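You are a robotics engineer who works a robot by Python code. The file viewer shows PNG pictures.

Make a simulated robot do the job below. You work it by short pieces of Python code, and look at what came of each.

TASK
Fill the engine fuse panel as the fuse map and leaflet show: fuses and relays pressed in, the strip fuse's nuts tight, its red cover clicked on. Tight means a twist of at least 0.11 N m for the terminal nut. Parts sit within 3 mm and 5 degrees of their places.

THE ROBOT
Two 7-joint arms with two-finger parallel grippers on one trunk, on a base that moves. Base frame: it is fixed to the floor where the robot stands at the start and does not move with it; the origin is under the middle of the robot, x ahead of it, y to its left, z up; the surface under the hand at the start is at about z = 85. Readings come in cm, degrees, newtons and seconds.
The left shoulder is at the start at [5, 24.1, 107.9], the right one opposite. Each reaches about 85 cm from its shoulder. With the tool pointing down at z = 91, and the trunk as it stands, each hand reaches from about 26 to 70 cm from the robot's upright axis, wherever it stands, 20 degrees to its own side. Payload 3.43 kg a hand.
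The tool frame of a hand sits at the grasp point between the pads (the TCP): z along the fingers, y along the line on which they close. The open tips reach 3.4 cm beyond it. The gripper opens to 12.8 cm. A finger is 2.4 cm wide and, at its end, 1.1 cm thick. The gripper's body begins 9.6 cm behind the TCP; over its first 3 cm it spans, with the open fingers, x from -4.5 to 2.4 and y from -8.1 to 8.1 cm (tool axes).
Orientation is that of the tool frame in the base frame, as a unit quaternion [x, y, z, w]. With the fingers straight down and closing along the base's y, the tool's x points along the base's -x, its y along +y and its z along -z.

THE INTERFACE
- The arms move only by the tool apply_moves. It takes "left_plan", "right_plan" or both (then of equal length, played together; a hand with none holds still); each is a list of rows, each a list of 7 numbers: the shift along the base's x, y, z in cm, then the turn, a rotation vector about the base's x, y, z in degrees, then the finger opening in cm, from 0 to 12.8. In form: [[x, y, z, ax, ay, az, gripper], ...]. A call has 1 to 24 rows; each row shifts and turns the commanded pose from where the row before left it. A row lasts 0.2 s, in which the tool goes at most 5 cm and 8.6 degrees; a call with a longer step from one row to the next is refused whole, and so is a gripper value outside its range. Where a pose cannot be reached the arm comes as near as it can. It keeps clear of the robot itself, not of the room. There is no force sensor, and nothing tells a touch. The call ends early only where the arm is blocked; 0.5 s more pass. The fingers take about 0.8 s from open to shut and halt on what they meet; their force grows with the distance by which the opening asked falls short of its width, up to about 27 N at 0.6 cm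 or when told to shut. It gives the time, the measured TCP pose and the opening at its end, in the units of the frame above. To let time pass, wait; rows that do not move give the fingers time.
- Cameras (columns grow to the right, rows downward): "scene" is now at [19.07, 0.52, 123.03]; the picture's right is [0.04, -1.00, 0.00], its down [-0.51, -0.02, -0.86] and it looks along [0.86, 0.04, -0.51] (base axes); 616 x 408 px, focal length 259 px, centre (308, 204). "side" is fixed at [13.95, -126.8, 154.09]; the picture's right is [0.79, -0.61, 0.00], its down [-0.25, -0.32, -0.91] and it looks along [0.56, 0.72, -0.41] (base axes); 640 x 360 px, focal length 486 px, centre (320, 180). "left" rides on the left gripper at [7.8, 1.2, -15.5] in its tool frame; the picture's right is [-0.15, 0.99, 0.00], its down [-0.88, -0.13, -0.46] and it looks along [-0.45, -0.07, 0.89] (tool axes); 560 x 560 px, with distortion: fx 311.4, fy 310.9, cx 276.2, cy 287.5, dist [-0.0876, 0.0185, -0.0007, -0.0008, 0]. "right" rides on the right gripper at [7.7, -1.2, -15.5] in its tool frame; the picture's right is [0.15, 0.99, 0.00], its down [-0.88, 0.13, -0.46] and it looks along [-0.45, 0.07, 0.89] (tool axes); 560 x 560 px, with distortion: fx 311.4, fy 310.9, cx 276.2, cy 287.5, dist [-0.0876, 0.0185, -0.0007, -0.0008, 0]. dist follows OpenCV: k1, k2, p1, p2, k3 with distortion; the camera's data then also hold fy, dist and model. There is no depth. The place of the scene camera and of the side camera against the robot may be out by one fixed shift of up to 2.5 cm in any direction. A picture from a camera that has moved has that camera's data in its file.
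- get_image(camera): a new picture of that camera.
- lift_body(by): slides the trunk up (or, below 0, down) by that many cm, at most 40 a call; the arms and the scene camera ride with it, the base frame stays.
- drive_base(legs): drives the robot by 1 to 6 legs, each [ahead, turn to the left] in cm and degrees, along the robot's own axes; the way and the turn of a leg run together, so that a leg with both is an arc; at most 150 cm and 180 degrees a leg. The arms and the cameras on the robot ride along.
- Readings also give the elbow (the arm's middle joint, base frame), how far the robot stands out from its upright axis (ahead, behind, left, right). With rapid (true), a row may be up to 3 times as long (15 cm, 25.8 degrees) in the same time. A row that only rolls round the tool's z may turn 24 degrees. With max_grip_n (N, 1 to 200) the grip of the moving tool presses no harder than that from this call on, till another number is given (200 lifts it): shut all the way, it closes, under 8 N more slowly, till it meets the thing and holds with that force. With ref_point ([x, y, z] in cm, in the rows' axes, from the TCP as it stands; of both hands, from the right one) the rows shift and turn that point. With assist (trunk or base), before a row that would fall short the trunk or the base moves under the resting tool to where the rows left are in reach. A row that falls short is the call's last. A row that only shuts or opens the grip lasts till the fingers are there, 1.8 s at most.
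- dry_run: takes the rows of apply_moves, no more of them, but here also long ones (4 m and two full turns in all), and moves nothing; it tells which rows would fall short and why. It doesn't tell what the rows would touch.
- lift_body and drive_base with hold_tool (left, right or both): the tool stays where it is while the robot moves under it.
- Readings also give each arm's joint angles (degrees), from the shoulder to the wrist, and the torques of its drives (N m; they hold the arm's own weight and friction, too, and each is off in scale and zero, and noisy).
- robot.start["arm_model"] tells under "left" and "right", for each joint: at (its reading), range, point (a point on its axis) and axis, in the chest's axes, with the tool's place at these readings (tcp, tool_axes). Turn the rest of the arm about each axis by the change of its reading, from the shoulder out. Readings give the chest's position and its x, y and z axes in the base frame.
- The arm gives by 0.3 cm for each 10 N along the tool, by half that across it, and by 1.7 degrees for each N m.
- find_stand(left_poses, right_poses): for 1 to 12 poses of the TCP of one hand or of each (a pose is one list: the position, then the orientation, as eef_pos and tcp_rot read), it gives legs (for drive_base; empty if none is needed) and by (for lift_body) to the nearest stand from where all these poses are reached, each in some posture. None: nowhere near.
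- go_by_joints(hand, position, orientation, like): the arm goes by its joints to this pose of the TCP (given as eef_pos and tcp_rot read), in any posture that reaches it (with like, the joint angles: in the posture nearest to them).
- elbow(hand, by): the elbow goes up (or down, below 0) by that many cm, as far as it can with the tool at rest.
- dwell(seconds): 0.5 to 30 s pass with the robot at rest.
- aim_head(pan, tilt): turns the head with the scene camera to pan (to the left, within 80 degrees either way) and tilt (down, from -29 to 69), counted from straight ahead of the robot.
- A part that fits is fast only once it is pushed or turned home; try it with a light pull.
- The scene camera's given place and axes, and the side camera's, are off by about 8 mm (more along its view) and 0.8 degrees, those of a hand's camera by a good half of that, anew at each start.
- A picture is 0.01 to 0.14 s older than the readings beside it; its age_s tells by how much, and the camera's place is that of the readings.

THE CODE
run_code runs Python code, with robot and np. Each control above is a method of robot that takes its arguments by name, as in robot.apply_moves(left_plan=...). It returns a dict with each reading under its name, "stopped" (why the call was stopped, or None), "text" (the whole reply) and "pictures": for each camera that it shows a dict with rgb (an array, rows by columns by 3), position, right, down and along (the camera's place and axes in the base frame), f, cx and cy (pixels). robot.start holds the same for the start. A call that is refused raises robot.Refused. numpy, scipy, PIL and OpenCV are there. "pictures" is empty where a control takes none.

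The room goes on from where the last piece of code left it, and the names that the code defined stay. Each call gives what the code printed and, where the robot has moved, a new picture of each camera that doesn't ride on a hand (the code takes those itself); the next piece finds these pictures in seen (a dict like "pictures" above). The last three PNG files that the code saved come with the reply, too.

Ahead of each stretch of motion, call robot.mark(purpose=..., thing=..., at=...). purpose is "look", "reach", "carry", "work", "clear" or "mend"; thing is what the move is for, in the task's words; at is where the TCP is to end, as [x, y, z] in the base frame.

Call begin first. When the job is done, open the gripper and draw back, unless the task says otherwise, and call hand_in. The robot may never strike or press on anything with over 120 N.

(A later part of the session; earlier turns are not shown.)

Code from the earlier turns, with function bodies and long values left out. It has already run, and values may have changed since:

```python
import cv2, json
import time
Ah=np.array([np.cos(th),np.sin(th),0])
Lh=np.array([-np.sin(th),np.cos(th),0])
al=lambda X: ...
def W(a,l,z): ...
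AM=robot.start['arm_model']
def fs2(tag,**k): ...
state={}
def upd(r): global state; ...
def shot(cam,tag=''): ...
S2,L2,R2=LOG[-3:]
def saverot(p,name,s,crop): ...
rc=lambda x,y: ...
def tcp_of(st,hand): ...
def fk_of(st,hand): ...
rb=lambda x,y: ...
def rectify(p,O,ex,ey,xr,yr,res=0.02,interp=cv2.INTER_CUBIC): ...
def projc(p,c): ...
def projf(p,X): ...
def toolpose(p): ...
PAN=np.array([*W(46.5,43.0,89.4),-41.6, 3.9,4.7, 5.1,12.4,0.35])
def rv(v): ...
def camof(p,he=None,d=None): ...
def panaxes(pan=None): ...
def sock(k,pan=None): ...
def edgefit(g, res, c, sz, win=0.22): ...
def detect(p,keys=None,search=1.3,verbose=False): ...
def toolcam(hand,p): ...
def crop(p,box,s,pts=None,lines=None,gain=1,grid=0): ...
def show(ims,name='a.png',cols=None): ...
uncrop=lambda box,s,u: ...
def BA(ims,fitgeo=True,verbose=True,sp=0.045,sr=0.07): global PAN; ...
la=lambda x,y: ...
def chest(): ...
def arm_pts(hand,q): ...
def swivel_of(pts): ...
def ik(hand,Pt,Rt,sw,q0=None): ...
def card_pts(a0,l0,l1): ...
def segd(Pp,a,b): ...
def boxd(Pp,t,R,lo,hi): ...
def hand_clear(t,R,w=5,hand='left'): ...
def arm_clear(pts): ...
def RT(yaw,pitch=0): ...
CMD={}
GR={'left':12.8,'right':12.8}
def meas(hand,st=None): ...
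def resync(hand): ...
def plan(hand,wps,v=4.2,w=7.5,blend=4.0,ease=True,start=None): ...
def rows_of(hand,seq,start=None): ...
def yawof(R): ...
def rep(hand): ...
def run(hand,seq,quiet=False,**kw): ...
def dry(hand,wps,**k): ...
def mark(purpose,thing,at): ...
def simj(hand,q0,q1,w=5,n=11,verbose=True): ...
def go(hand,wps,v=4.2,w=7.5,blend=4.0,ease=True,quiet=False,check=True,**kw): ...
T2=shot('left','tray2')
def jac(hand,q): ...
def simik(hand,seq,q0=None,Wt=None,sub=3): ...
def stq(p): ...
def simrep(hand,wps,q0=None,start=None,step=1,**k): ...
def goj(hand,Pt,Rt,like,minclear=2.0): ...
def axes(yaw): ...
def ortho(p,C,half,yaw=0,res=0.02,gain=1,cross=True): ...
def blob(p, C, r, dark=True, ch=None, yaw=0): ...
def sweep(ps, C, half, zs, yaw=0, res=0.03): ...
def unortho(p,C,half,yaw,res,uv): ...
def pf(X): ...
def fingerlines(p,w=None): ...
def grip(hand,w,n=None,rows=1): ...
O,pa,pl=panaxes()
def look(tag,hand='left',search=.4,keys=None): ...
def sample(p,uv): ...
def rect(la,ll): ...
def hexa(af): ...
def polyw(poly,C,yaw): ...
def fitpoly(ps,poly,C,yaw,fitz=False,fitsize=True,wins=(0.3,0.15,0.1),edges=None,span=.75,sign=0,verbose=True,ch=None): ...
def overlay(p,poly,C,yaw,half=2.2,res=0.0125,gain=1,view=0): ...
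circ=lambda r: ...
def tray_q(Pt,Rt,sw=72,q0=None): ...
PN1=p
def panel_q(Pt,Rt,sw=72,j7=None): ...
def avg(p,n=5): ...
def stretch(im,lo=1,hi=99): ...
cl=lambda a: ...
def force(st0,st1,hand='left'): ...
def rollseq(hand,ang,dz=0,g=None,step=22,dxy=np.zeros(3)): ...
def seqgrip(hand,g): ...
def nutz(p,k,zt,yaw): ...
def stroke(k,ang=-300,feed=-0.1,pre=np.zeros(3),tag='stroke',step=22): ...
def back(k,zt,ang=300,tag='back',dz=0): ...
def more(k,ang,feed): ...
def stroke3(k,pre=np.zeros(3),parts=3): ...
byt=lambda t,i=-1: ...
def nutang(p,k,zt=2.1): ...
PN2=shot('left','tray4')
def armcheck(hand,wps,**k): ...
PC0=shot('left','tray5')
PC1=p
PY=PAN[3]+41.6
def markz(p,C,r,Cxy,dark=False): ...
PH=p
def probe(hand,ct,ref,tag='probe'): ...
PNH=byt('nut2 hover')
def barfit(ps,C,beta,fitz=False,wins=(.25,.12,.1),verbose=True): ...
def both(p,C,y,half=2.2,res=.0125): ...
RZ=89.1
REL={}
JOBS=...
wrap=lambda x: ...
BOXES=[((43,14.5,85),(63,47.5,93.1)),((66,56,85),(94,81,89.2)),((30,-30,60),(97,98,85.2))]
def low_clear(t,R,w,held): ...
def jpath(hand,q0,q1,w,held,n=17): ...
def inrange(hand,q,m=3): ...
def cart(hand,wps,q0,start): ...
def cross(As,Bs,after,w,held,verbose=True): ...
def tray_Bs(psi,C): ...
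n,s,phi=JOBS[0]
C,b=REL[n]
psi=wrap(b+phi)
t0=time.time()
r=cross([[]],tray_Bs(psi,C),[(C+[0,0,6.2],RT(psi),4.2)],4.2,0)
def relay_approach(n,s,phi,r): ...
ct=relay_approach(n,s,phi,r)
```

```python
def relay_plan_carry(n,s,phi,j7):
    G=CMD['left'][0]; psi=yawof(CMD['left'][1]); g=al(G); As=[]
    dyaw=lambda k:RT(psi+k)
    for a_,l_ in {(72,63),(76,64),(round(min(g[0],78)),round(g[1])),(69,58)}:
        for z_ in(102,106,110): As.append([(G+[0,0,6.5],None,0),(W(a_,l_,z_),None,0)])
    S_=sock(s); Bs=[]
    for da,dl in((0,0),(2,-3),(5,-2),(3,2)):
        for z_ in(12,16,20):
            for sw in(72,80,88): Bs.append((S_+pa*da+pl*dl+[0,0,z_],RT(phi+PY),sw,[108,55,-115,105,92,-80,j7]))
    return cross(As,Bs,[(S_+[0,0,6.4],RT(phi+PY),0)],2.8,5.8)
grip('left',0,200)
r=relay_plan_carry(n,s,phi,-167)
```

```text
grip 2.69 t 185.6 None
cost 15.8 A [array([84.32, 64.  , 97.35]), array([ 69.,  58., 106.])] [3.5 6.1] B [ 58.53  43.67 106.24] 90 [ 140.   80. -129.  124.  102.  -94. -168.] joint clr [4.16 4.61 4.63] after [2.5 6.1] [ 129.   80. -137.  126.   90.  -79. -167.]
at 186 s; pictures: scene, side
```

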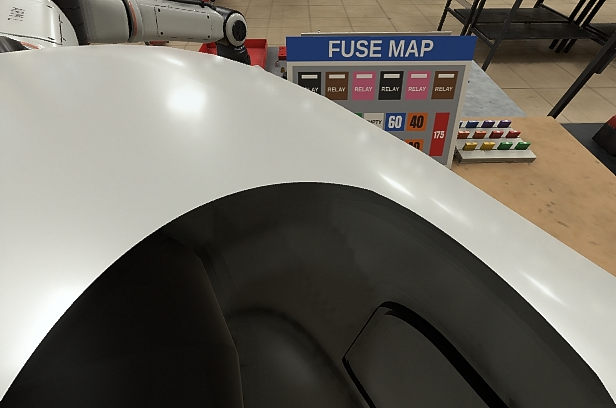

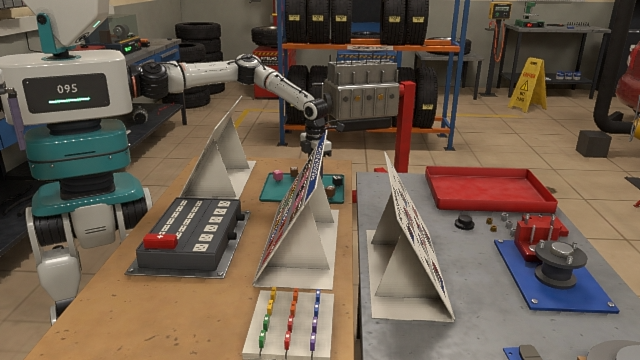

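```python
def held_relay(p,ct,phi):
    q=camof(p); Cq,bq=barfit([p],q['t']+q['R']@ct,yawof(q['R'])-phi,verbose=False,wins=(.2,.1,.1)); return Cq,bq,q['R'].T@(Cq-q['t'])
def relay_carry(n,s,phi,r,ct):
    global PH
    S_=sock(s); mark('carry',n[:-1]+' relay',S_+[0,0,4.6])
    go('left',r[1]); goj('left',r[2],r[3],r[4])
    wps=[(S_+[0,0,6.65],RT(phi+PY),0)]
    assert armcheck('left',wps)>3
    go('left',wps,v=3.5)
    p=avg(look(n+' over socket'),2); q=camof(p); PH=p
    Cq,bq,ct2=held_relay(p,ct,phi); print('in tool',ct2,'vs socket',pf(Cq)-pf(S_),'yaw %.2f'%wrap(bq-PY))
    show([crop(p,(205,175,355,335),5,gain=1.3,lines=[projf(q,cl(polyw(rect(2.7,2.7),Cq,bq))),projf(q,cl(polyw(rect(3.3,3.3),S_,PY)))])])
    return Cq,bq,ct2
Cq,bq,ct2=relay_carry(n,s,phi,r,ct)
```

```text
t=187.5 left at [ 69.16  58.16 105.66] yaw -147.2 err [ 0.16  0.16 -0.34] [ 0.11 -0.03  0.15] w 2.69 q [ 70. 110. -63. 115.  99. -94. -81.] elb [ 55.6  85.  126.6] stop None
like [ 140.   80. -129.  124.  102.  -94. -168.] min clear [  4.02   4.45 103.21]
t=190.0 left at [ 58.45  43.64 106.22] yaw 90.4 err [-0.09 -0.03 -0.02] [-0.14 -0.08  0.05] w 2.69 q [ 128.   81. -116.  124.  100.  -96. -168.] elb [ 62.9  73.3 126.5] stop None
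arm clear 6.1 [ 117.   82. -125.  126.   89.  -82. -167.]
t=191.4 left at [58.61 43.61 96.78] yaw 90.5 err [ 0.08 -0.05 -0.11] [-0.08 -0.09  0.21] w 2.69 q [ 115.   82. -122.  126.   88.  -82. -167.] elb [ 63.1  73.  124.6] stop None
black2 over socket n 9 rms 0.05 d [-0.   -0.04 -0.02 -0.01 -0.05 -0.06] tool-cmd [ 0.13 -0.06 -0.09]
in tool [-0.01  0.04  1.78] vs socket [ 0.09 -0.05  4.78] yaw 0.07
at 191 s; pictures: scene, side, a.png
```

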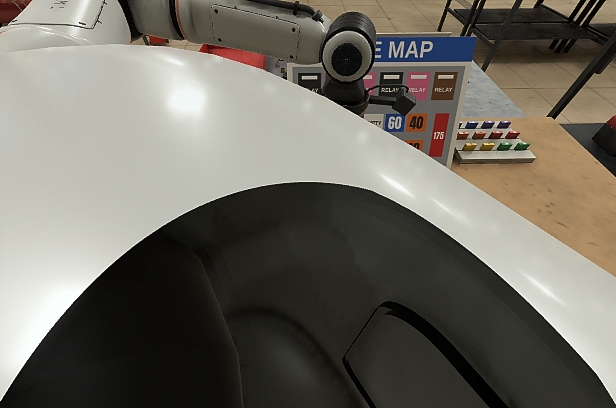

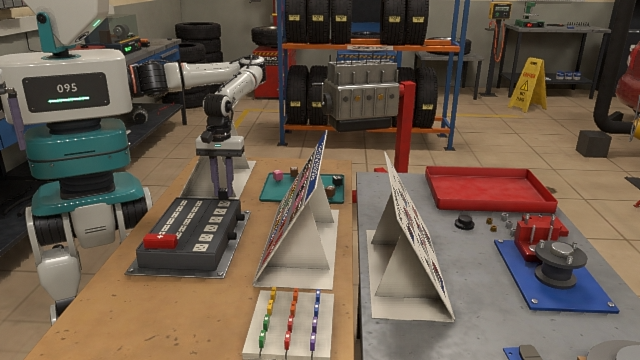

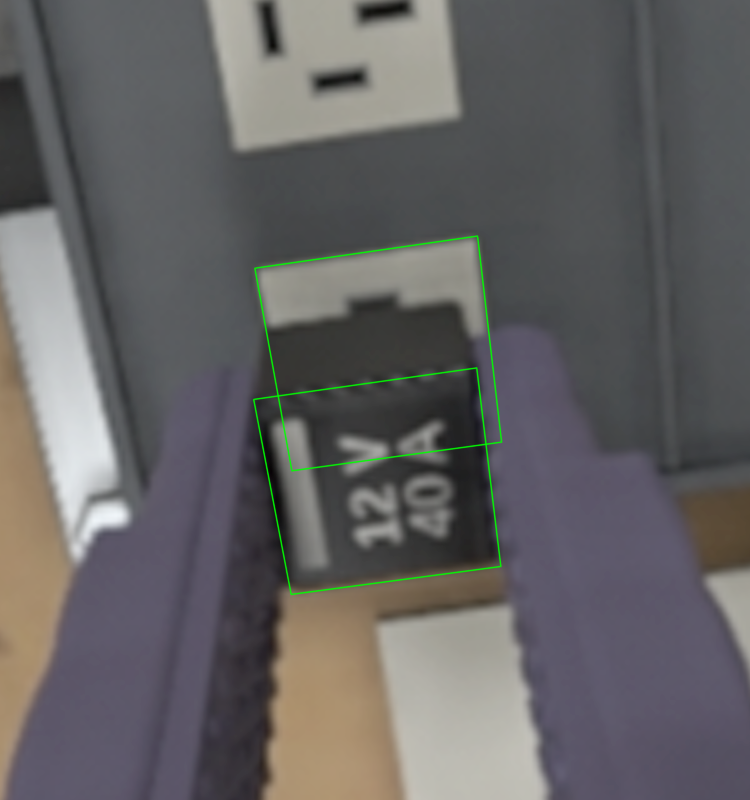

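```python
BAR=(0.4,2.0,0.98)
S_=sock(s); Cq,bq,ct2=held_relay(PH,ct,phi)
mark('work',n[:-1]+' relay',S_+[0,0,4.6])
c=CMD['left'][0]+(S_-Cq)*[1,1,0]
go('left',[(c+[0,0,-.3],None,None,.3),(c+[0,0,-1.3],None,None,.35)],blend=.1,check=False,quiet=True)
p=probe('left',ct2,S_)
if pf(camof(p)['t'])[2]-ct2[2]<3.7:
    for i in range(4):
        run('left',[(CMD['left'][0]+[0,0,-0.25*k],CMD['left'][1],0) for k in(1,2)],quiet=True); p=probe('left',ct2,S_)
        if force(PH['st'],p['st'])[0][2]>20: break
Cq,bq,ct3=held_relay(p,ct2,phi); print(ct3)
show([crop(p,(205,175,355,335),5,gain=1.3)])
```

```text
cmd top 3.57 top [-0.03 -0.02  3.71] F [-0.29 -0.42  4.63] w 2.69 n 8
[-0.01  0.02  1.78]
at 193 s; pictures: scene, side, a.png
```

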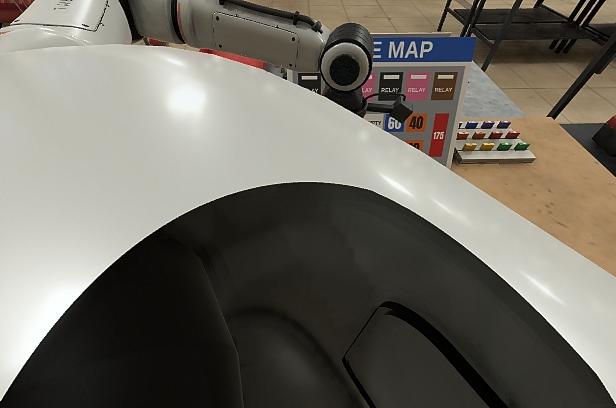

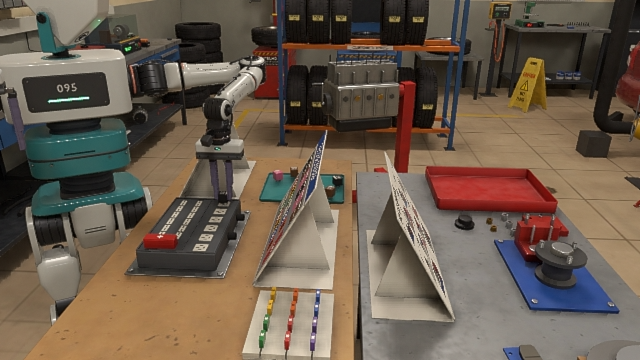

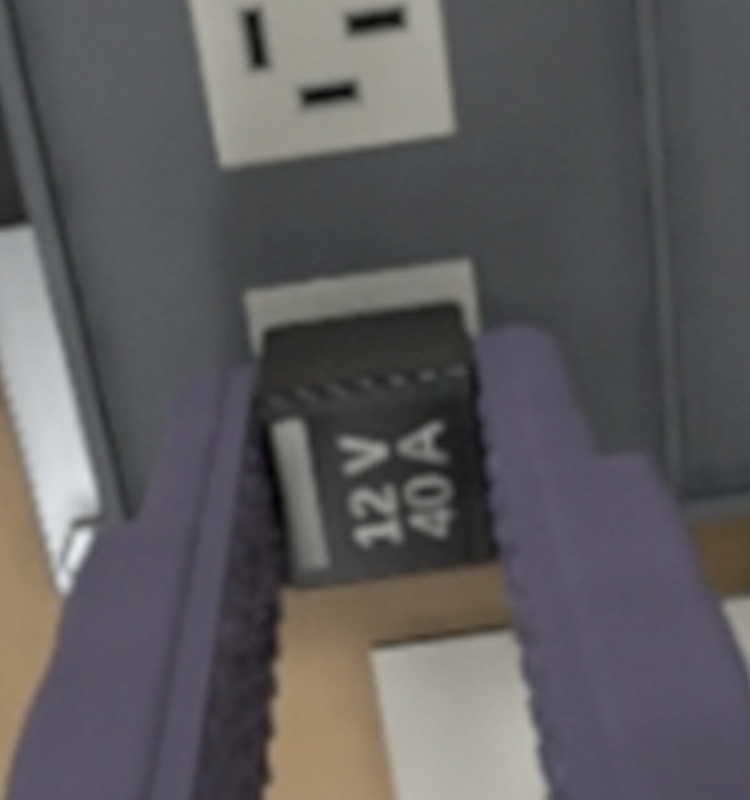

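```python
for i in range(6):
    run('left',[(CMD['left'][0]+[0,0,-0.2*k],CMD['left'][1],0) for k in(1,2)],quiet=True); p=probe('left',ct2,S_)
    if force(PH['st'],p['st'])[0][2]>22: break
Cq,bq,ct3=held_relay(p,ct2,phi); print(ct3)
show([crop(p,(205,175,355,335),5,gain=1.3),crop(shot('side'),(200,170,260,230),12)])
```

```text
cmd top 3.17 top [-0.04 -0.02  3.48] F [1.73 0.37 9.37] w 2.69 n 8
cmd top 2.77 top [-0.04 -0.03  3.31] F [ 0.78  1.07 12.8 ] w 2.69 n 8
cmd top 2.37 top [-0.05 -0.05  2.9 ] F [ 2.74  3.44 14.14] w 2.69 n 8
cmd top 1.97 top [-0.04 -0.05  2.9 ] F [ 3.33  5.02 19.73] w 2.69 n 8
cmd top 1.57 top [-0.04 -0.05  2.88] F [ 2.85  6.51 29.55] w 2.7 n 8
[-0.02  0.01  1.78]
at 196 s; pictures: scene, side, a.png
```

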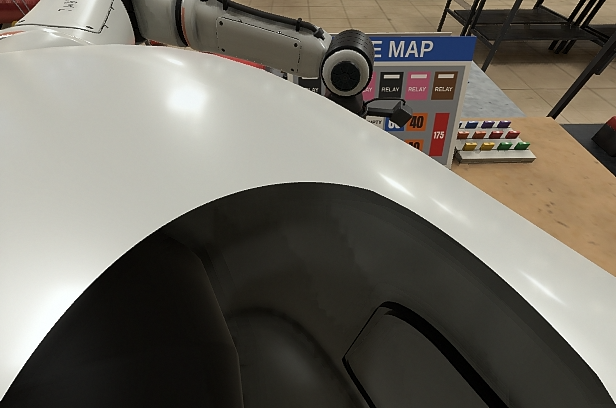

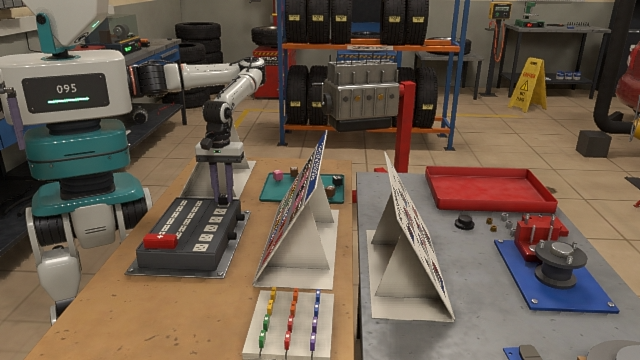

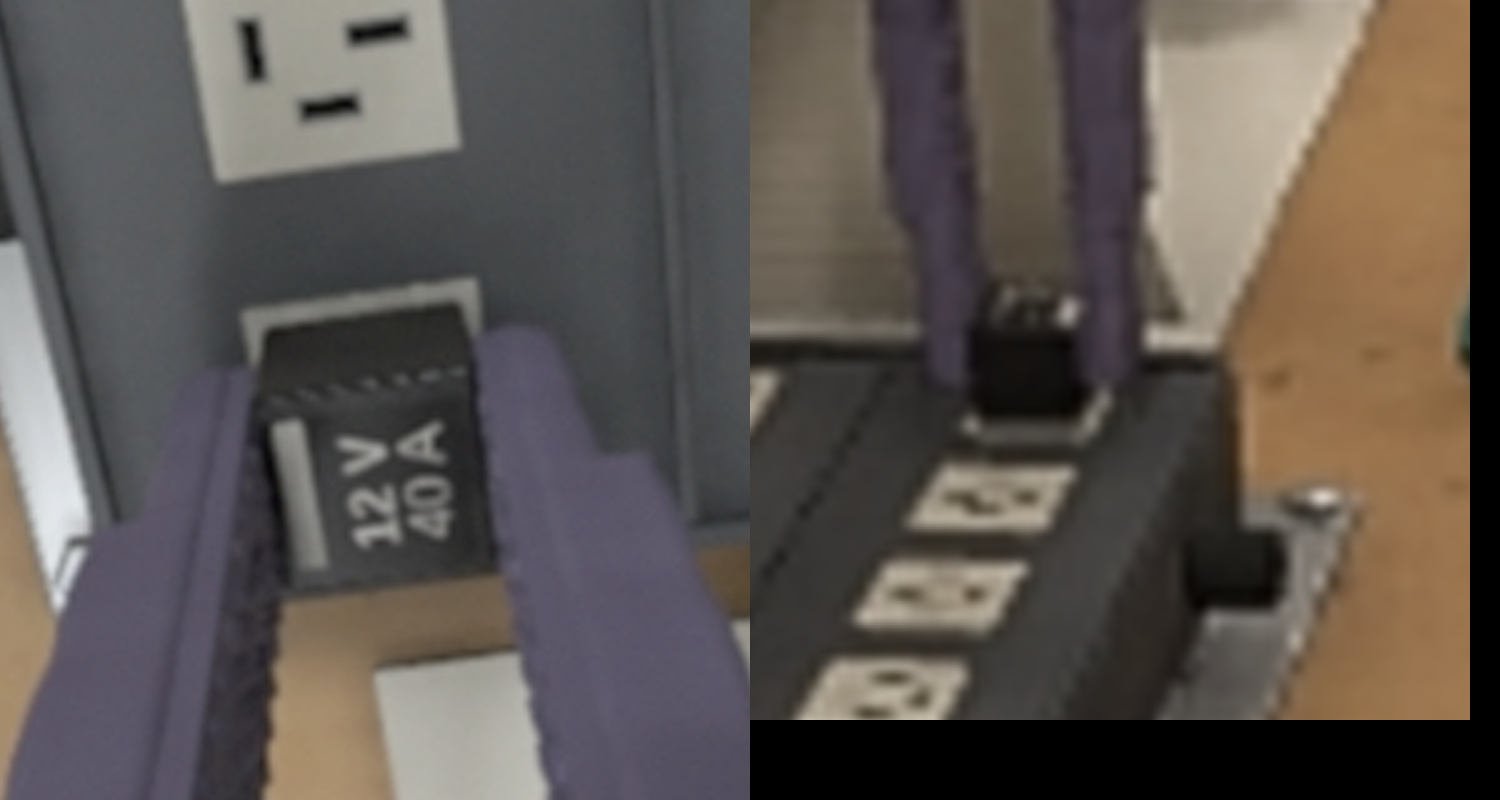

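```python
go('left',[(CMD['left'][0]+[0,0,1.55],None,None,.55)],check=False,quiet=True); p=probe('left',ct2,S_)
avg(p,2); q=camof(p); Cq,bq,ct3=held_relay(p,ct2,phi)
show([crop(p,(240,215,320,275),10,gain=1.5,lines=[projf(q,cl(polyw(rect(2.78,2.78),Cq*[1,1,0]+[0,0,PAN[2]],bq)))])])
```

```text
cmd top 3.12 top [-0.01 -0.05  2.87] F [ 2.41 -2.97 -3.7 ] w 2.67 n 8
at 197 s; pictures: scene, side, a.png
```

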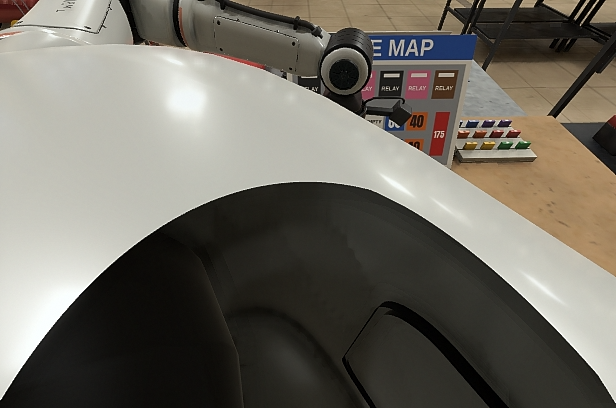

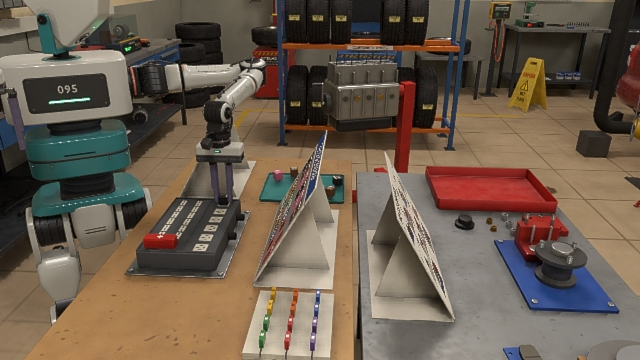

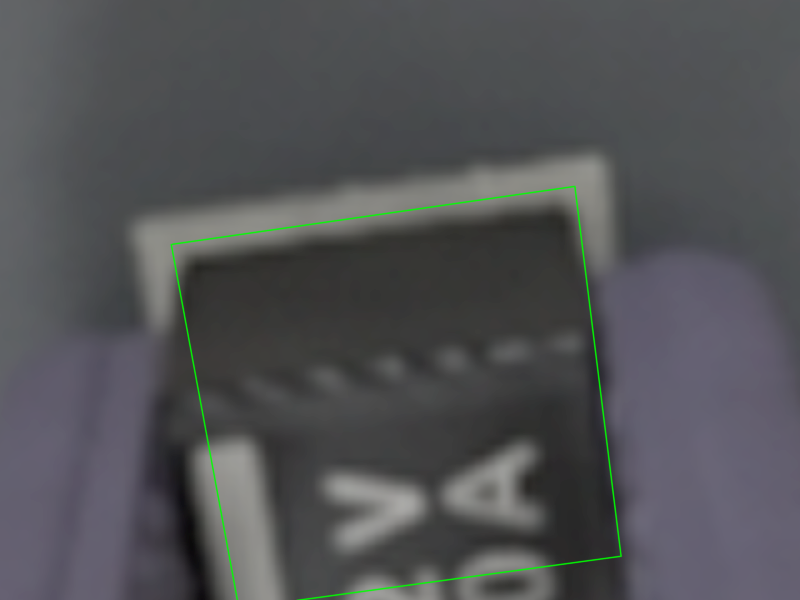

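```python
def sideview(p,C,yaw,face,half=2.2,zr=(-4.6,.6),res=0.0125):
    q=camof(p) if p['cam'] in('left','right') else p; a,l=axes(yaw+face); im=rectify(q,C+a*1.39,l,np.array([0,0,-1.]),(-half,half),(-zr[1],-zr[0]),res)
    im=(255*(im/255.)**(1/1.4)).astype(np.uint8)
    for z in np.arange(0,4.6,.5): cv2.line(im,(0,int((z+zr[1])/res)),(25 if z%1 else 50,int((z+zr[1])/res)),(255,255,0),1)
    return im
ims=[]
for nm,pp in (('pink1',T2),('brown1',T2),('brown2',PN1),('pink2',R2)):
    C,b=REL[nm]; v=camof(pp)['position']-C; az=np.degrees(np.arctan2(v@Lh,v@Ah)); face=np.round((az-b)/90)*90; print(nm,wrap(az-b-face),np.degrees(np.arctan2(np.hypot(*v[:2]),v[2])))
    ims.append(sideview(pp,C,b,face))
show(ims)
```

```text
pink1 34.627204967544 39.17092497090325
brown1 -37.199306404186984 44.21751482748644
brown2 13.357865505508443 40.95972908147496
pink2 -8.047045419975916 38.21101695929165
at 197 s; pictures: a.png
```

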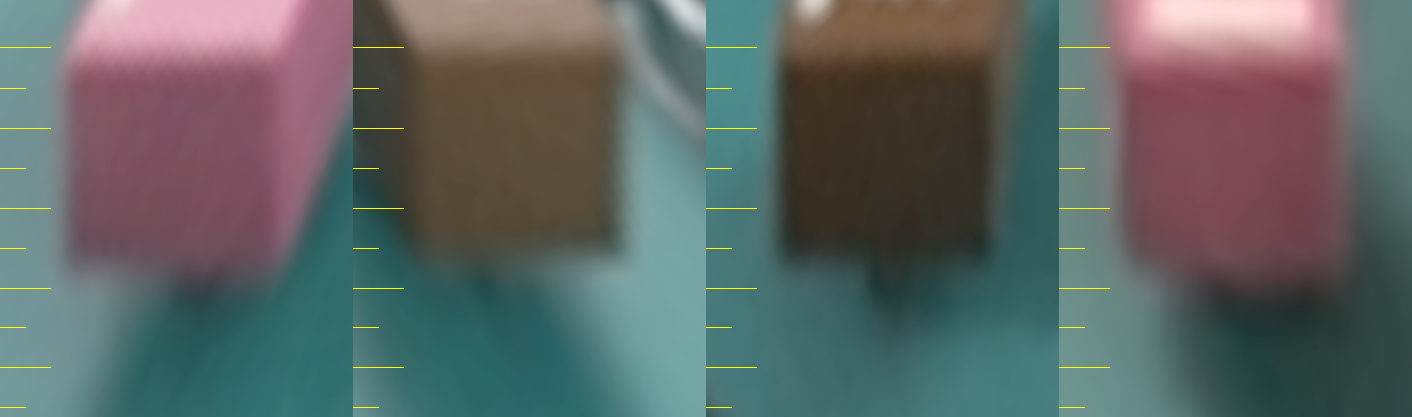

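```python
def leave_As(w):
    c=CMD['left'][0]; As=[]
    for da,dl in((0,0),(3,0),(5,-2)):
        for z_ in(8,12,15): As.append([(c+[0,0,3],None,w,2.2),(c+pa*da+pl*dl+[0,0,z_],None,4.2)])
    return As
def relay_plan_reach(n,phi,w=3.6):
    C,b=REL[n]; psi=wrap(b+phi)
    return cross(leave_As(w),tray_Bs(psi,C),[(C+[0,0,6.2],RT(psi),4.2),(C+[0,0,1.75],None,4.0)],4.2,0)
mark('clear',n[:-1]+' relay',CMD['left'][0]+[0,0,10])
grip('left',3.6)
n,s,phi=JOBS[1]
r=relay_plan_reach(n,phi)
```

```text
grip 3.6 t 198.0 None
cost 20.8 A [array([58.43, 43.72, 98.14]), array([ 58.43,  43.72, 107.14])] [2.3 5.3] B [ 72.  64. 102.] -116 [ 67. 117. -71. 110.  99. -84. -62.] joint clr [3.93 4.51 5.05] after [3.3 3.9] [ 61.  83. -73.  53.  94. -78. -86.]
at 198 s; pictures: scene, side
```

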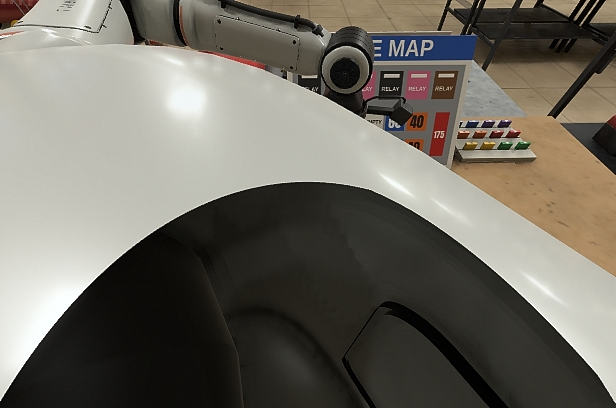

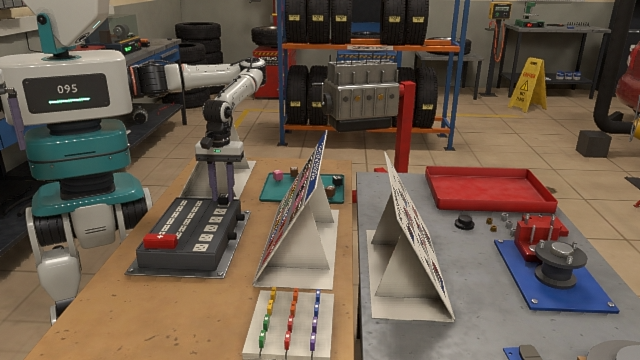

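```python
def relay_approach(n,s,phi,r):
    C,b=REL[n]; psi=wrap(b+phi)
    if r[1]: go('left',r[1],blend=1.2)
    pk=look('left socket'); 
    mark('reach',n[:-1]+' relay',C+[0,0,1.75])
    goj('left',r[2],r[3],r[4])
    wps=[(C+[0,0,6.2],RT(psi),4.2)]
    assert armcheck('left',wps)>3
    go('left',wps)
    p=avg(shot('left',n+' hover'),2); q=camof(p)
    Cn,bn=barfit([p],C,b)
    assert np.linalg.norm(Cn-C)<.5 and abs(wrap(bn-b))<5
    G=CMD['left'][0]+(Cn-q['t']); G[2]=RZ+1.75; psi=yawof(CMD['left'][1])+wrap(bn+phi-yawof(q['R']))
    wps=[(G+[0,0,2.6],RT(psi),3.9,2),(G,None,None,1.5)]
    assert armcheck('left',wps)>2.5
    go('left',wps,blend=1)
    p=avg(shot('left',n+' pre'),2); q=camof(p)
    Cq,bq=barfit([p],Cn,bn); ct=q['R'].T@(Cq-q['t']); print('relay in tool',ct,wrap(bq+phi-yawof(q['R'])))
    show([crop(pk,(130,100,430,400),2,gain=1.3),crop(p,(225,205,335,325),5,gain=1.3,lines=[projf(q,cl(polyw(rect(2.7,2.7),Cq,bq)))])])
    return ct
ct=relay_approach(n,s,phi,r)
```

```text
t=200.0 left at [ 58.5   43.66 107.19] yaw 90.5 err [ 0.07 -0.06  0.04] [ 0.25 -0.02  0.19] w 4.17 q [ 120.   81. -106.  124.  101.  -99. -167.] elb [ 62.8  73.1 126. ] stop None
left socket n 11 rms 0.03 d [-0.01 -0.06 -0.02 -0.03 -0.03 -0.03] tool-cmd [ 0.1  -0.11 -0.02]
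like [ 67. 117. -71. 110.  99. -84. -62.] min clear [  4.01   4.65 100.71]
t=202.7 left at [ 71.96  63.99 101.92] yaw -115.7 err [-0.04 -0.01 -0.08] [ 0.2   0.13 -0.01] w 4.18 q [ 66. 117. -71. 110.  99. -84. -62.] elb [ 53.   86.7 128.8] stop None
arm clear 4.6 [ 65.  84. -69.  56.  90. -85. -85.]
t=204.3 left at [89.17 60.8  95.31] yaw -115.7 err [-0.18  0.08  0.01] [-0.03  0.18 -0.06] w 4.18 q [ 63.  85. -67.  56.  90. -85. -85.] elb [ 62.8  74.4 121.4] stop None
fit [89.74 61.45 89.1 ] yaw 64.7 grow -0.007 med res 0.006 24
arm clear 3.7 [ 59.  82. -70.  53.  93. -79. -86.]
t=205.6 left at [89.35 60.55 90.93] yaw -115.3 err [-0.15  0.03  0.08] [ 0.    0.12 -0.12] w 3.89 q [ 58.  82. -69.  53.  93. -79. -85.] elb [ 62.9  73.6 120.2] stop None
fit [89.73 61.52 89.1 ] yaw 64.8 grow -0.006 med res 0.007 24
relay in tool [ 0.07 -0.01  1.78] 0.12856127881605062
at 206 s; pictures: scene, side, a.png
```

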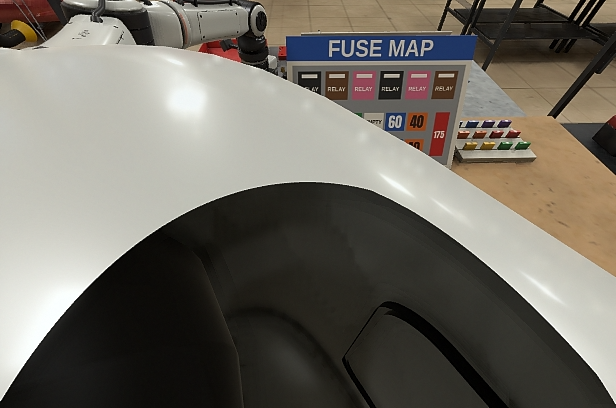

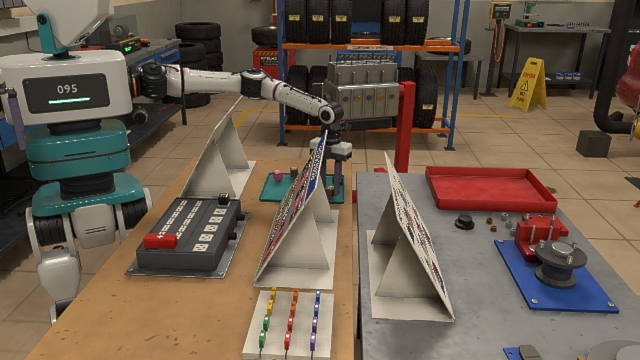

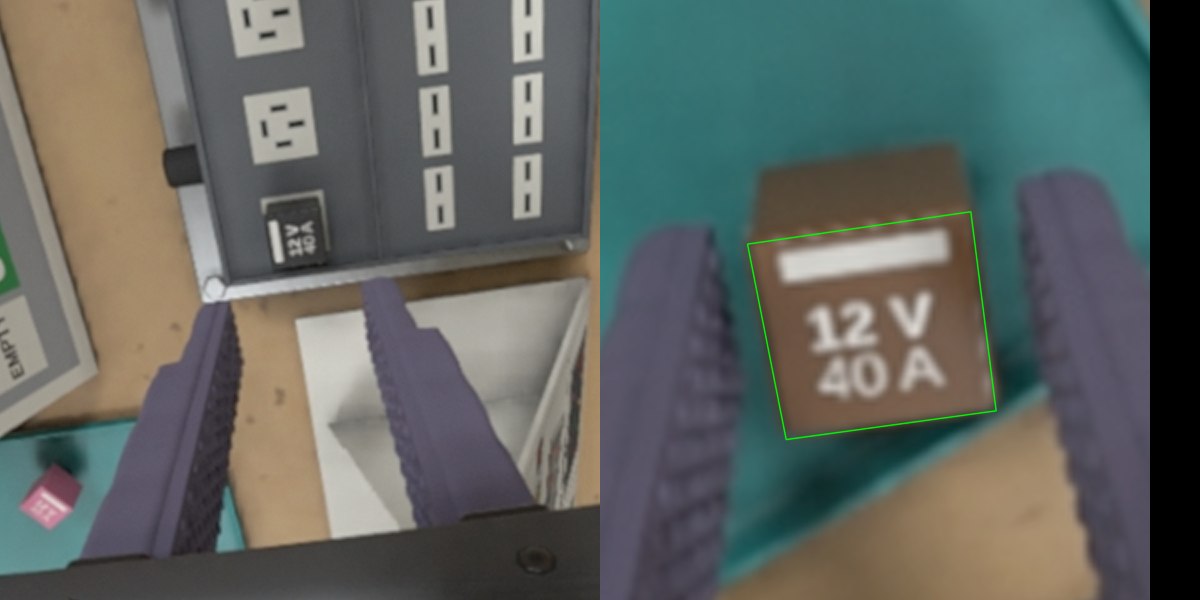

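```python
grip('left',0,200)
r=relay_plan_carry(n,s,phi,-74)
Cq,bq,ct2=relay_carry(n,s,phi,r,ct)
```

```text
grip 2.67 t 206.3 None
cost 16.8 A [array([89.5 , 60.52, 97.35]), array([ 78.,  61., 106.])] [2.3 4.1] B [ 61.55  40.68 106.24] -180 [ 124.   76. -115.  115.  101.  -94.  -82.] joint clr [3.91 5.55 5.6 ] after [3.1 7.5] [ 112.   71. -121.  118.   92.  -78.  -75.]
t=208.0 left at [ 78.05  61.11 105.89] yaw -115.3 err [ 0.05  0.11 -0.11] [ 0.07  0.07 -0.13] w 2.67 q [ 66. 104. -60.  93.  96. -97. -65.] elb [ 57.7  82.7 125.8] stop None
like [ 124.   76. -115.  115.  101.  -94.  -82.] min clear [  4.69   5.23 103.07]
t=210.1 left at [ 61.53  40.76 106.19] yaw -179.5 err [-0.03  0.08 -0.06] [-0.01 -0.    0.21] w 2.67 q [ 121.   76. -111.  115.  100.  -95.  -82.] elb [ 63.6  70.9 126.6] stop None
arm clear 7.4 [ 110.   71. -117.  118.   92.  -80.  -75.]
t=211.4 left at [58.62 38.71 96.92] yaw -179.4 err [0.06 0.04 0.03] [-0.01 -0.    0.33] w 2.67 q [ 108.   72. -115.  118.   91.  -81.  -74.] elb [ 64.6  67.9 125.3] stop None
brown2 over socket n 6 rms 0.03 d [ 0.06 -0.01 -0.01  0.01  0.01 -0.02] tool-cmd [ 0.11  0.1  -0.01]
in tool [0.06 0.01 1.78] vs socket [0.17 0.08 4.86] yaw 0.32
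at 211 s; pictures: scene, side, a.png
```

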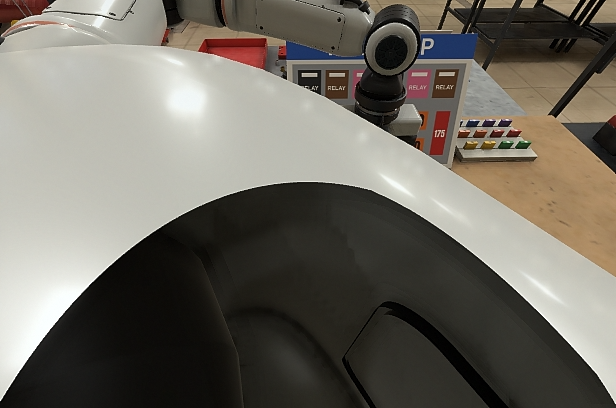

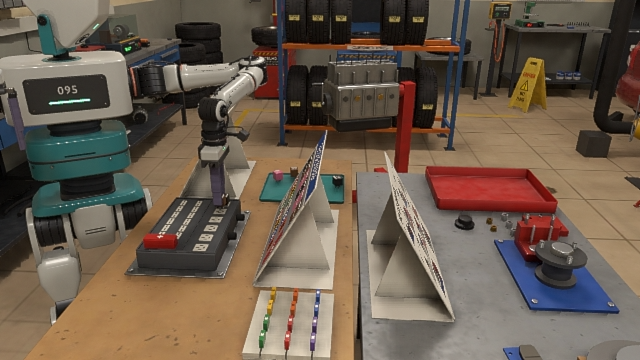

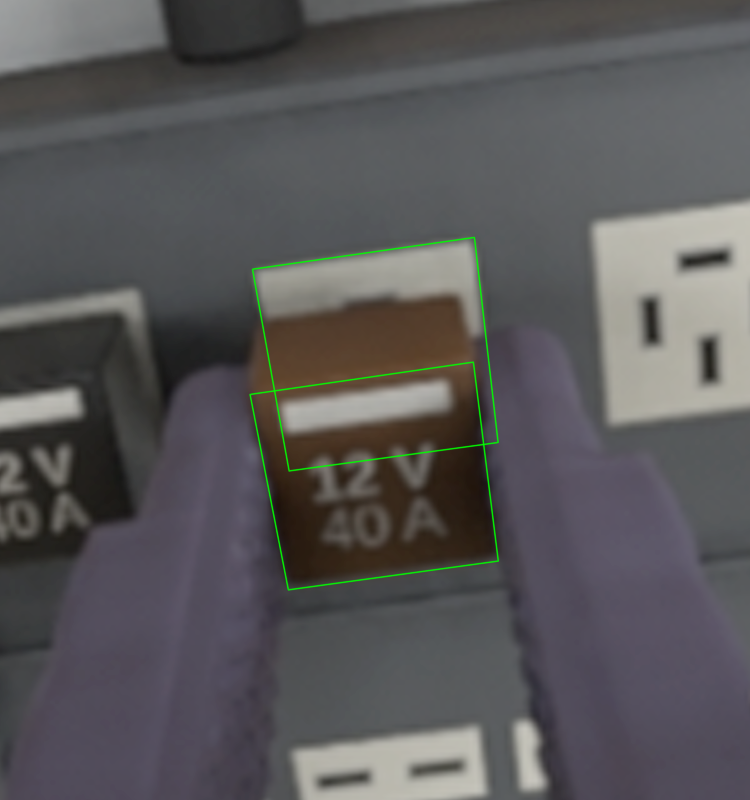

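```python
def relay_insert(n,s,phi,Cq,bq,ct2):
    S_=sock(s); mark('work',n[:-1]+' relay',S_+[0,0,4.65])
    c=CMD['left'][0]+(S_-Cq)*[1,1,0]; top=pf(Cq)[2]; Rn=rv([0,0,-wrap(bq-PY)])@CMD['left'][1]
    at=lambda z:c+[0,0,z-top]
    go('left',[(at(top-.3),Rn,None,.3),(at(3.5),None,None,.4)],blend=.1,check=False,quiet=True)
    p=probe('left',ct2,S_); z=pf(camof(p)['t'])[2]-ct2[2]
    if z>3.85: print('pins not in'); show([crop(p,(205,175,355,335),5,gain=1.3)]); return False
    go('left',[(at(1.85),None,None,.45)],check=False,quiet=True)
    p=probe('left',ct2,S_); z=pf(camof(p)['t'])[2]-ct2[2]
    Cq,bq,ct3=held_relay(p,ct2,phi); print('in tool',ct3,'yaw %.2f'%wrap(bq-PY))
    if z>3.0 or np.linalg.norm(ct3-ct2)>.08: print('not home'); show([crop(p,(205,175,355,335),5,gain=1.3)]); return False
    go('left',[(at(z+0.25),None,None,.55)],check=False,quiet=True)
    p=probe('left',ct2,S_); z2=pf(camof(p)['t'])[2]-ct2[2]
    show([crop(p,(205,175,355,335),4,gain=1.3)])
    return z2<z+0.07
ok=relay_insert(n,s,phi,Cq,bq,ct2); print(ok)
if ok:
    mark('clear',n[:-1]+' relay',CMD['left'][0]+[0,0,10]); grip('left',3.5)
    n,s,phi=JOBS[2]; r=relay_plan_reach(n,phi,3.5)
```

```text
cmd top 3.51 top [-0.03 -0.    3.55] F [-0.22 -0.65  0.15] w 2.67 n 6
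cmd top 1.86 top [-0.04 -0.    2.73] F [ 1.24  5.42 18.06] w 2.67 n 6
in tool [0.06 0.01 1.78] yaw -0.21
cmd top 2.99 top [-0.04 -0.    2.72] F [ 0.27  0.13 -4.3 ] w 2.67 n 6
True
grip 3.49 t 216.1 None
cost 16.7 A [array([58.39, 38.58, 98.02]), array([ 61.39,  38.6 , 103.02])] [4.1 6.8] B [ 79.  61. 106.] 35 [ 42. 108. -45.  90. 103. -89.  82.] joint clr [3.72 5.29 3.67] after [2.1 8.7] [ 38. 103. -65.  91. 100. -65.  83.]
at 216 s; pictures: scene, side, a.png
```

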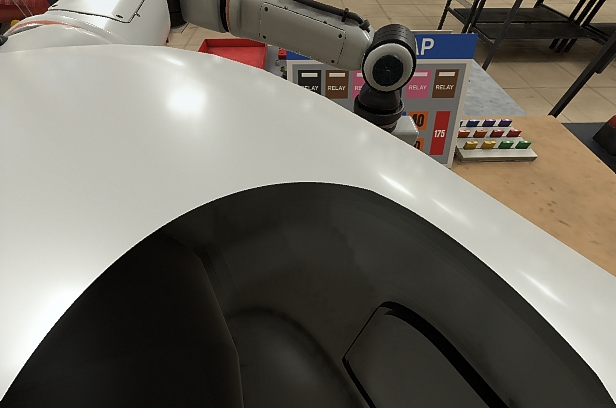

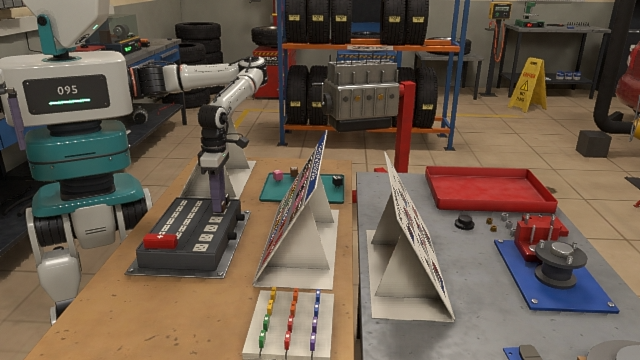

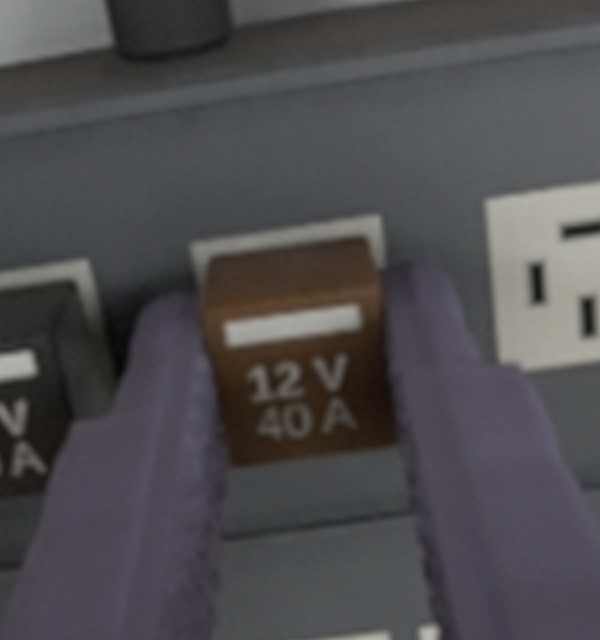

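```python
ct=relay_approach(n,s,phi,r)
ps=[byt('left socket',0),byt('left socket',1),byt('brown2 over socket')]
C,b=barfit(ps,sock('R0')+[0,0,2.85],PY,fitz=True); print('R0',pf(C)-pf(sock('R0')),b-PY)
```

```text
t=217.5 left at [ 61.27  38.68 103.07] yaw -179.9 err [-0.12  0.09  0.06] [-0.15 -0.15  0.13] w 4.18 q [ 115.   73. -111.  113.   98.  -90.  -81.] elb [ 63.8  68.6 126.4] stop None
left socket n 9 rms 0.02 d [ 0.04 -0.05  0.03 -0.    0.04 -0.02] tool-cmd [-0.05  0.1   0.05]
like [ 42. 108. -45.  90. 103. -89.  82.] min clear [ 3.64  5.3  99.74]
t=221.3 left at [ 78.95  61.   106.03] yaw 34.8 err [-0.05 -0.    0.03] [-0.15  0.16 -0.03] w 4.18 q [ 42. 108. -45.  90. 103. -89.  82.] elb [ 57.3  81.9 129.8] stop None
arm clear 10.1 [ 40. 106. -60.  92. 102. -71.  83.]
t=222.6 left at [78.5  61.26 95.11] yaw 34.8 err [-0.13 -0.01 -0.19] [-0.05  0.25 -0.06] w 4.18 q [ 39. 106. -60.  93. 102. -70.  83.] elb [ 58.3  81.1 128.6] stop None
fit [77.81 60.6  89.1 ] yaw 214.7 grow -0.013 med res 0.010 24
arm clear 8.8 [ 37. 102. -64.  90. 100. -65.  83.]
t=223.8 left at [78.77 61.13 90.7 ] yaw 34.8 err [-0.   -0.02 -0.15] [-0.04  0.25  0.08] w 3.9 q [ 37. 102. -64.  90. 101. -65.  83.] elb [ 58.9  80.3 127. ] stop None
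fit [77.85 60.54 89.1 ] yaw 214.8 grow -0.016 med res 0.006 24
relay in tool [0.1  0.04 1.56] 0.030867589594208766
fit [59.53 43.65 93.11] yaw 0.5 grow 0.012 med res 0.009 67
R0 [ 0.02 -0.02  2.87] 0.22583747789323771
at 224 s; pictures: scene, side, a.png
```

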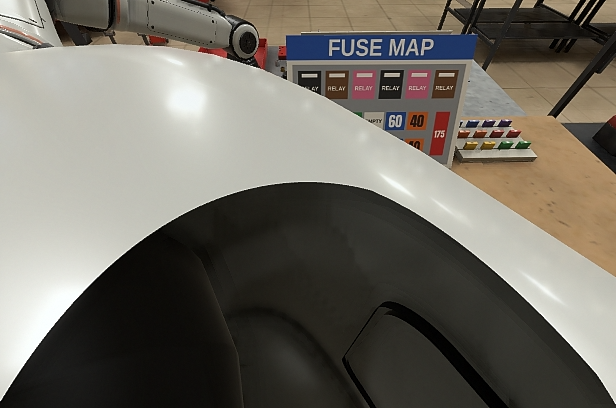

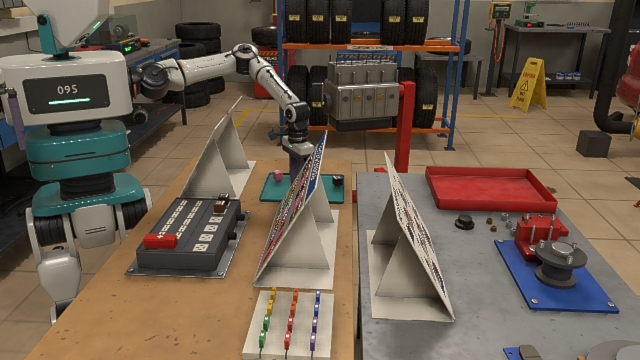

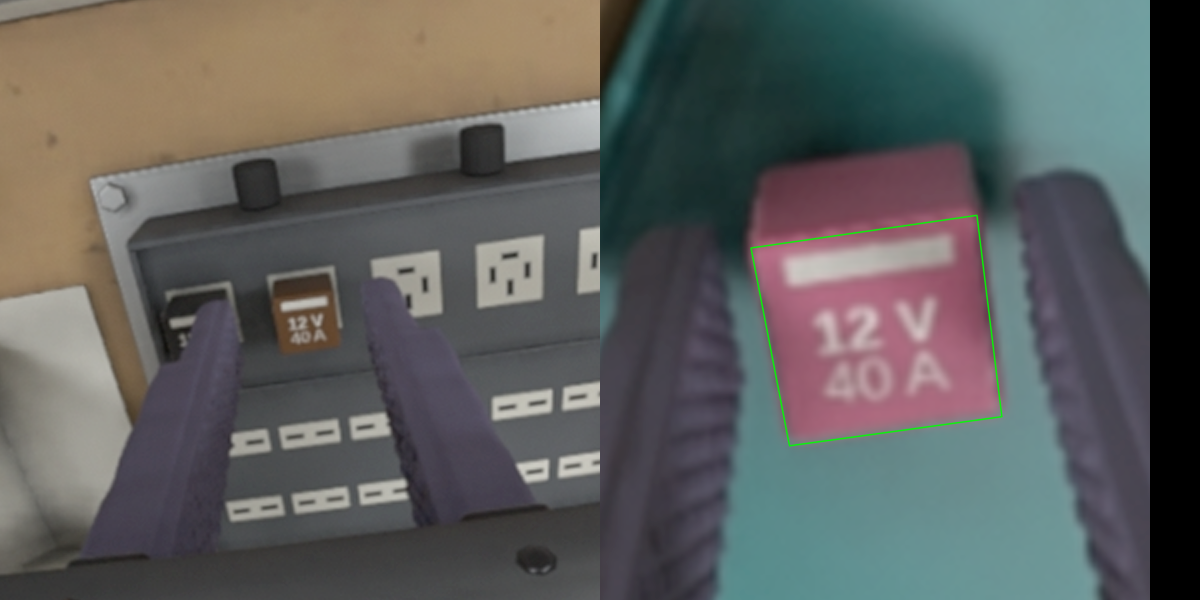

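```python
grip('left',0,200)
r=relay_plan_carry(n,s,phi,-74)
Cq,bq,ct2=relay_carry(n,s,phi,r,ct)
ps=[byt('left socket',1),PH]
C,b=barfit(ps,sock('R1')+[0,0,2.8],PY,fitz=True); print('R1',pf(C)-pf(sock('R1')),b-PY)
```

```text
grip 2.67 t 224.6 None
cost 17.6 A [array([78.77, 61.16, 97.35]), array([ 69.,  58., 110.])] [2.5 9.4] B [ 61.58  35.68 106.24] -180 [ 111.   67. -102.  107.  100.  -94.  -81.] joint clr [4.19 5.69 4.29] after [8.1 7.2] [ 100.   63. -107.  109.   92.  -81.  -74.]
t=226.5 left at [ 68.96  58.04 110.02] yaw 34.8 err [-0.04  0.04  0.02] [-0.07  0.24  0.1 ] w 2.67 q [ 44. 118. -40. 112. 111. -89.  98.] elb [ 53.8  83.9 133.5] stop None
like [ 111.   67. -102.  107.  100.  -94.  -81.] min clear [  4.1    5.69 103.22]
t=230.4 left at [ 61.69  35.72 106.28] yaw -179.7 err [0.11 0.05 0.03] [0.09 0.03 0.  ] w 2.67 q [108.  67. -99. 107.  99. -96. -80.] elb [ 64.6  65.2 126.5] stop None
arm clear 6.8 [  98.   63. -104.  109.   91.  -82.  -74.]
t=232.0 left at [58.68 33.68 96.77] yaw -179.7 err [ 0.09  0.02 -0.12] [ 0.  0. -0.] w 2.67 q [  97.   63. -103.  109.   90.  -82.  -74.] elb [ 64.7  62.8 124.4] stop None
pink2 over socket n 5 rms 0.01 d [ 0.03  0.   -0.03 -0.   -0.01 -0.03] tool-cmd [ 0.11  0.02 -0.17]
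in tool [0.14 0.03 1.56] vs socket [ 0.25 -0.01  4.93] yaw 0.12
fit [59.55 38.64 93.12] yaw 0.1 grow 0.005 med res 0.007 48
R1 [ 0.01 -0.03  2.88] -0.2178669342984186
at 232 s; pictures: scene, side, a.png
```

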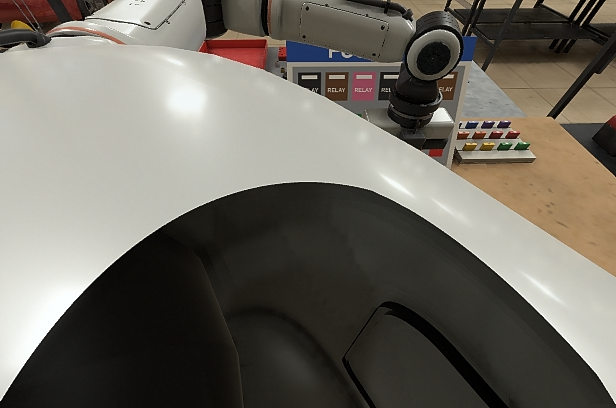

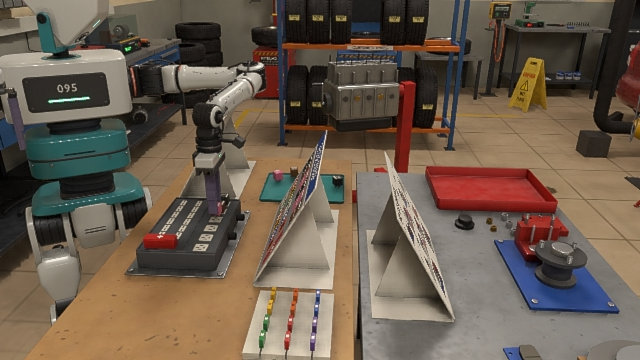

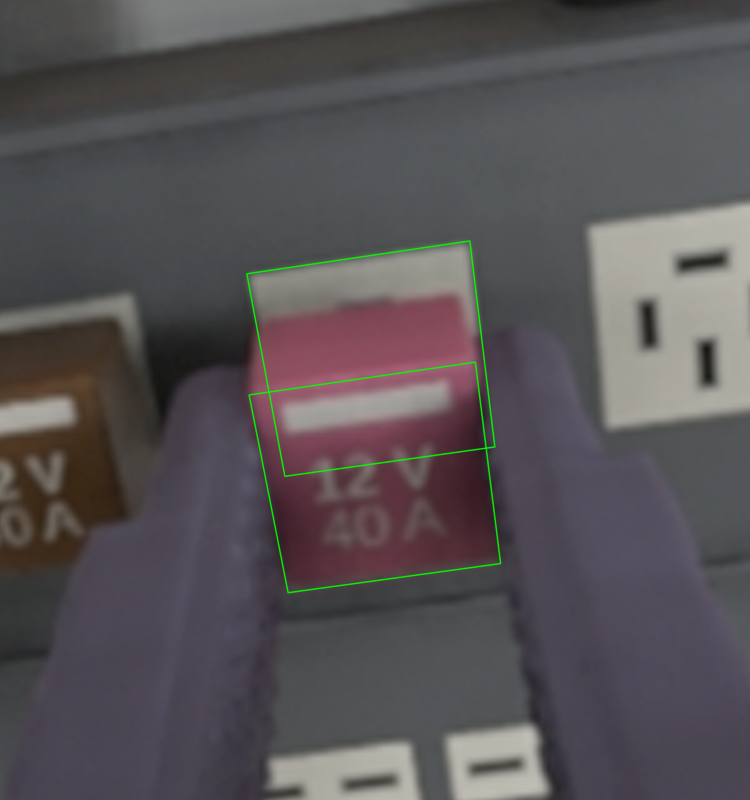

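```python
Cq,bq,ct2=held_relay(PH,np.array([0.13,0.02,1.6]),phi)
ok=relay_insert(n,s,phi,Cq,bq,ct2); print(ok)
if ok:
    mark('clear',n[:-1]+' relay',CMD['left'][0]+[0,0,10]); grip('left',3.5)
    n,s,phi=JOBS[3]; r=relay_plan_reach(n,phi,3.5)
```

```text
cmd top 3.67 top [ 0.02 -0.03  3.75] F [2.18 1.06 3.4 ] w 2.67 n 5
cmd top 2.02 top [ 0.03 -0.02  2.91] F [ 0.72  5.14 18.46] w 2.67 n 5
in tool [0.12 0.03 1.6 ] yaw 0.38
cmd top 3.33 top [ 0.03 -0.01  2.91] F [ 2.4  -1.82 -6.69] w 2.67 n 5
True
grip 3.47 t 236.8 None
cost 21.6 A [array([58.35, 33.67, 98.17]), array([ 61.35,  33.69, 103.17])] [9.  6.7] B [ 72.  64. 102.] 27 [ 67. 117. -72. 110.  99. -84.  81.] joint clr [4.71 5.73 3.09] after [7.  4.3] [ 61.  84. -79.  39. 102. -77.  39.]
at 237 s; pictures: scene, side, a.png
```

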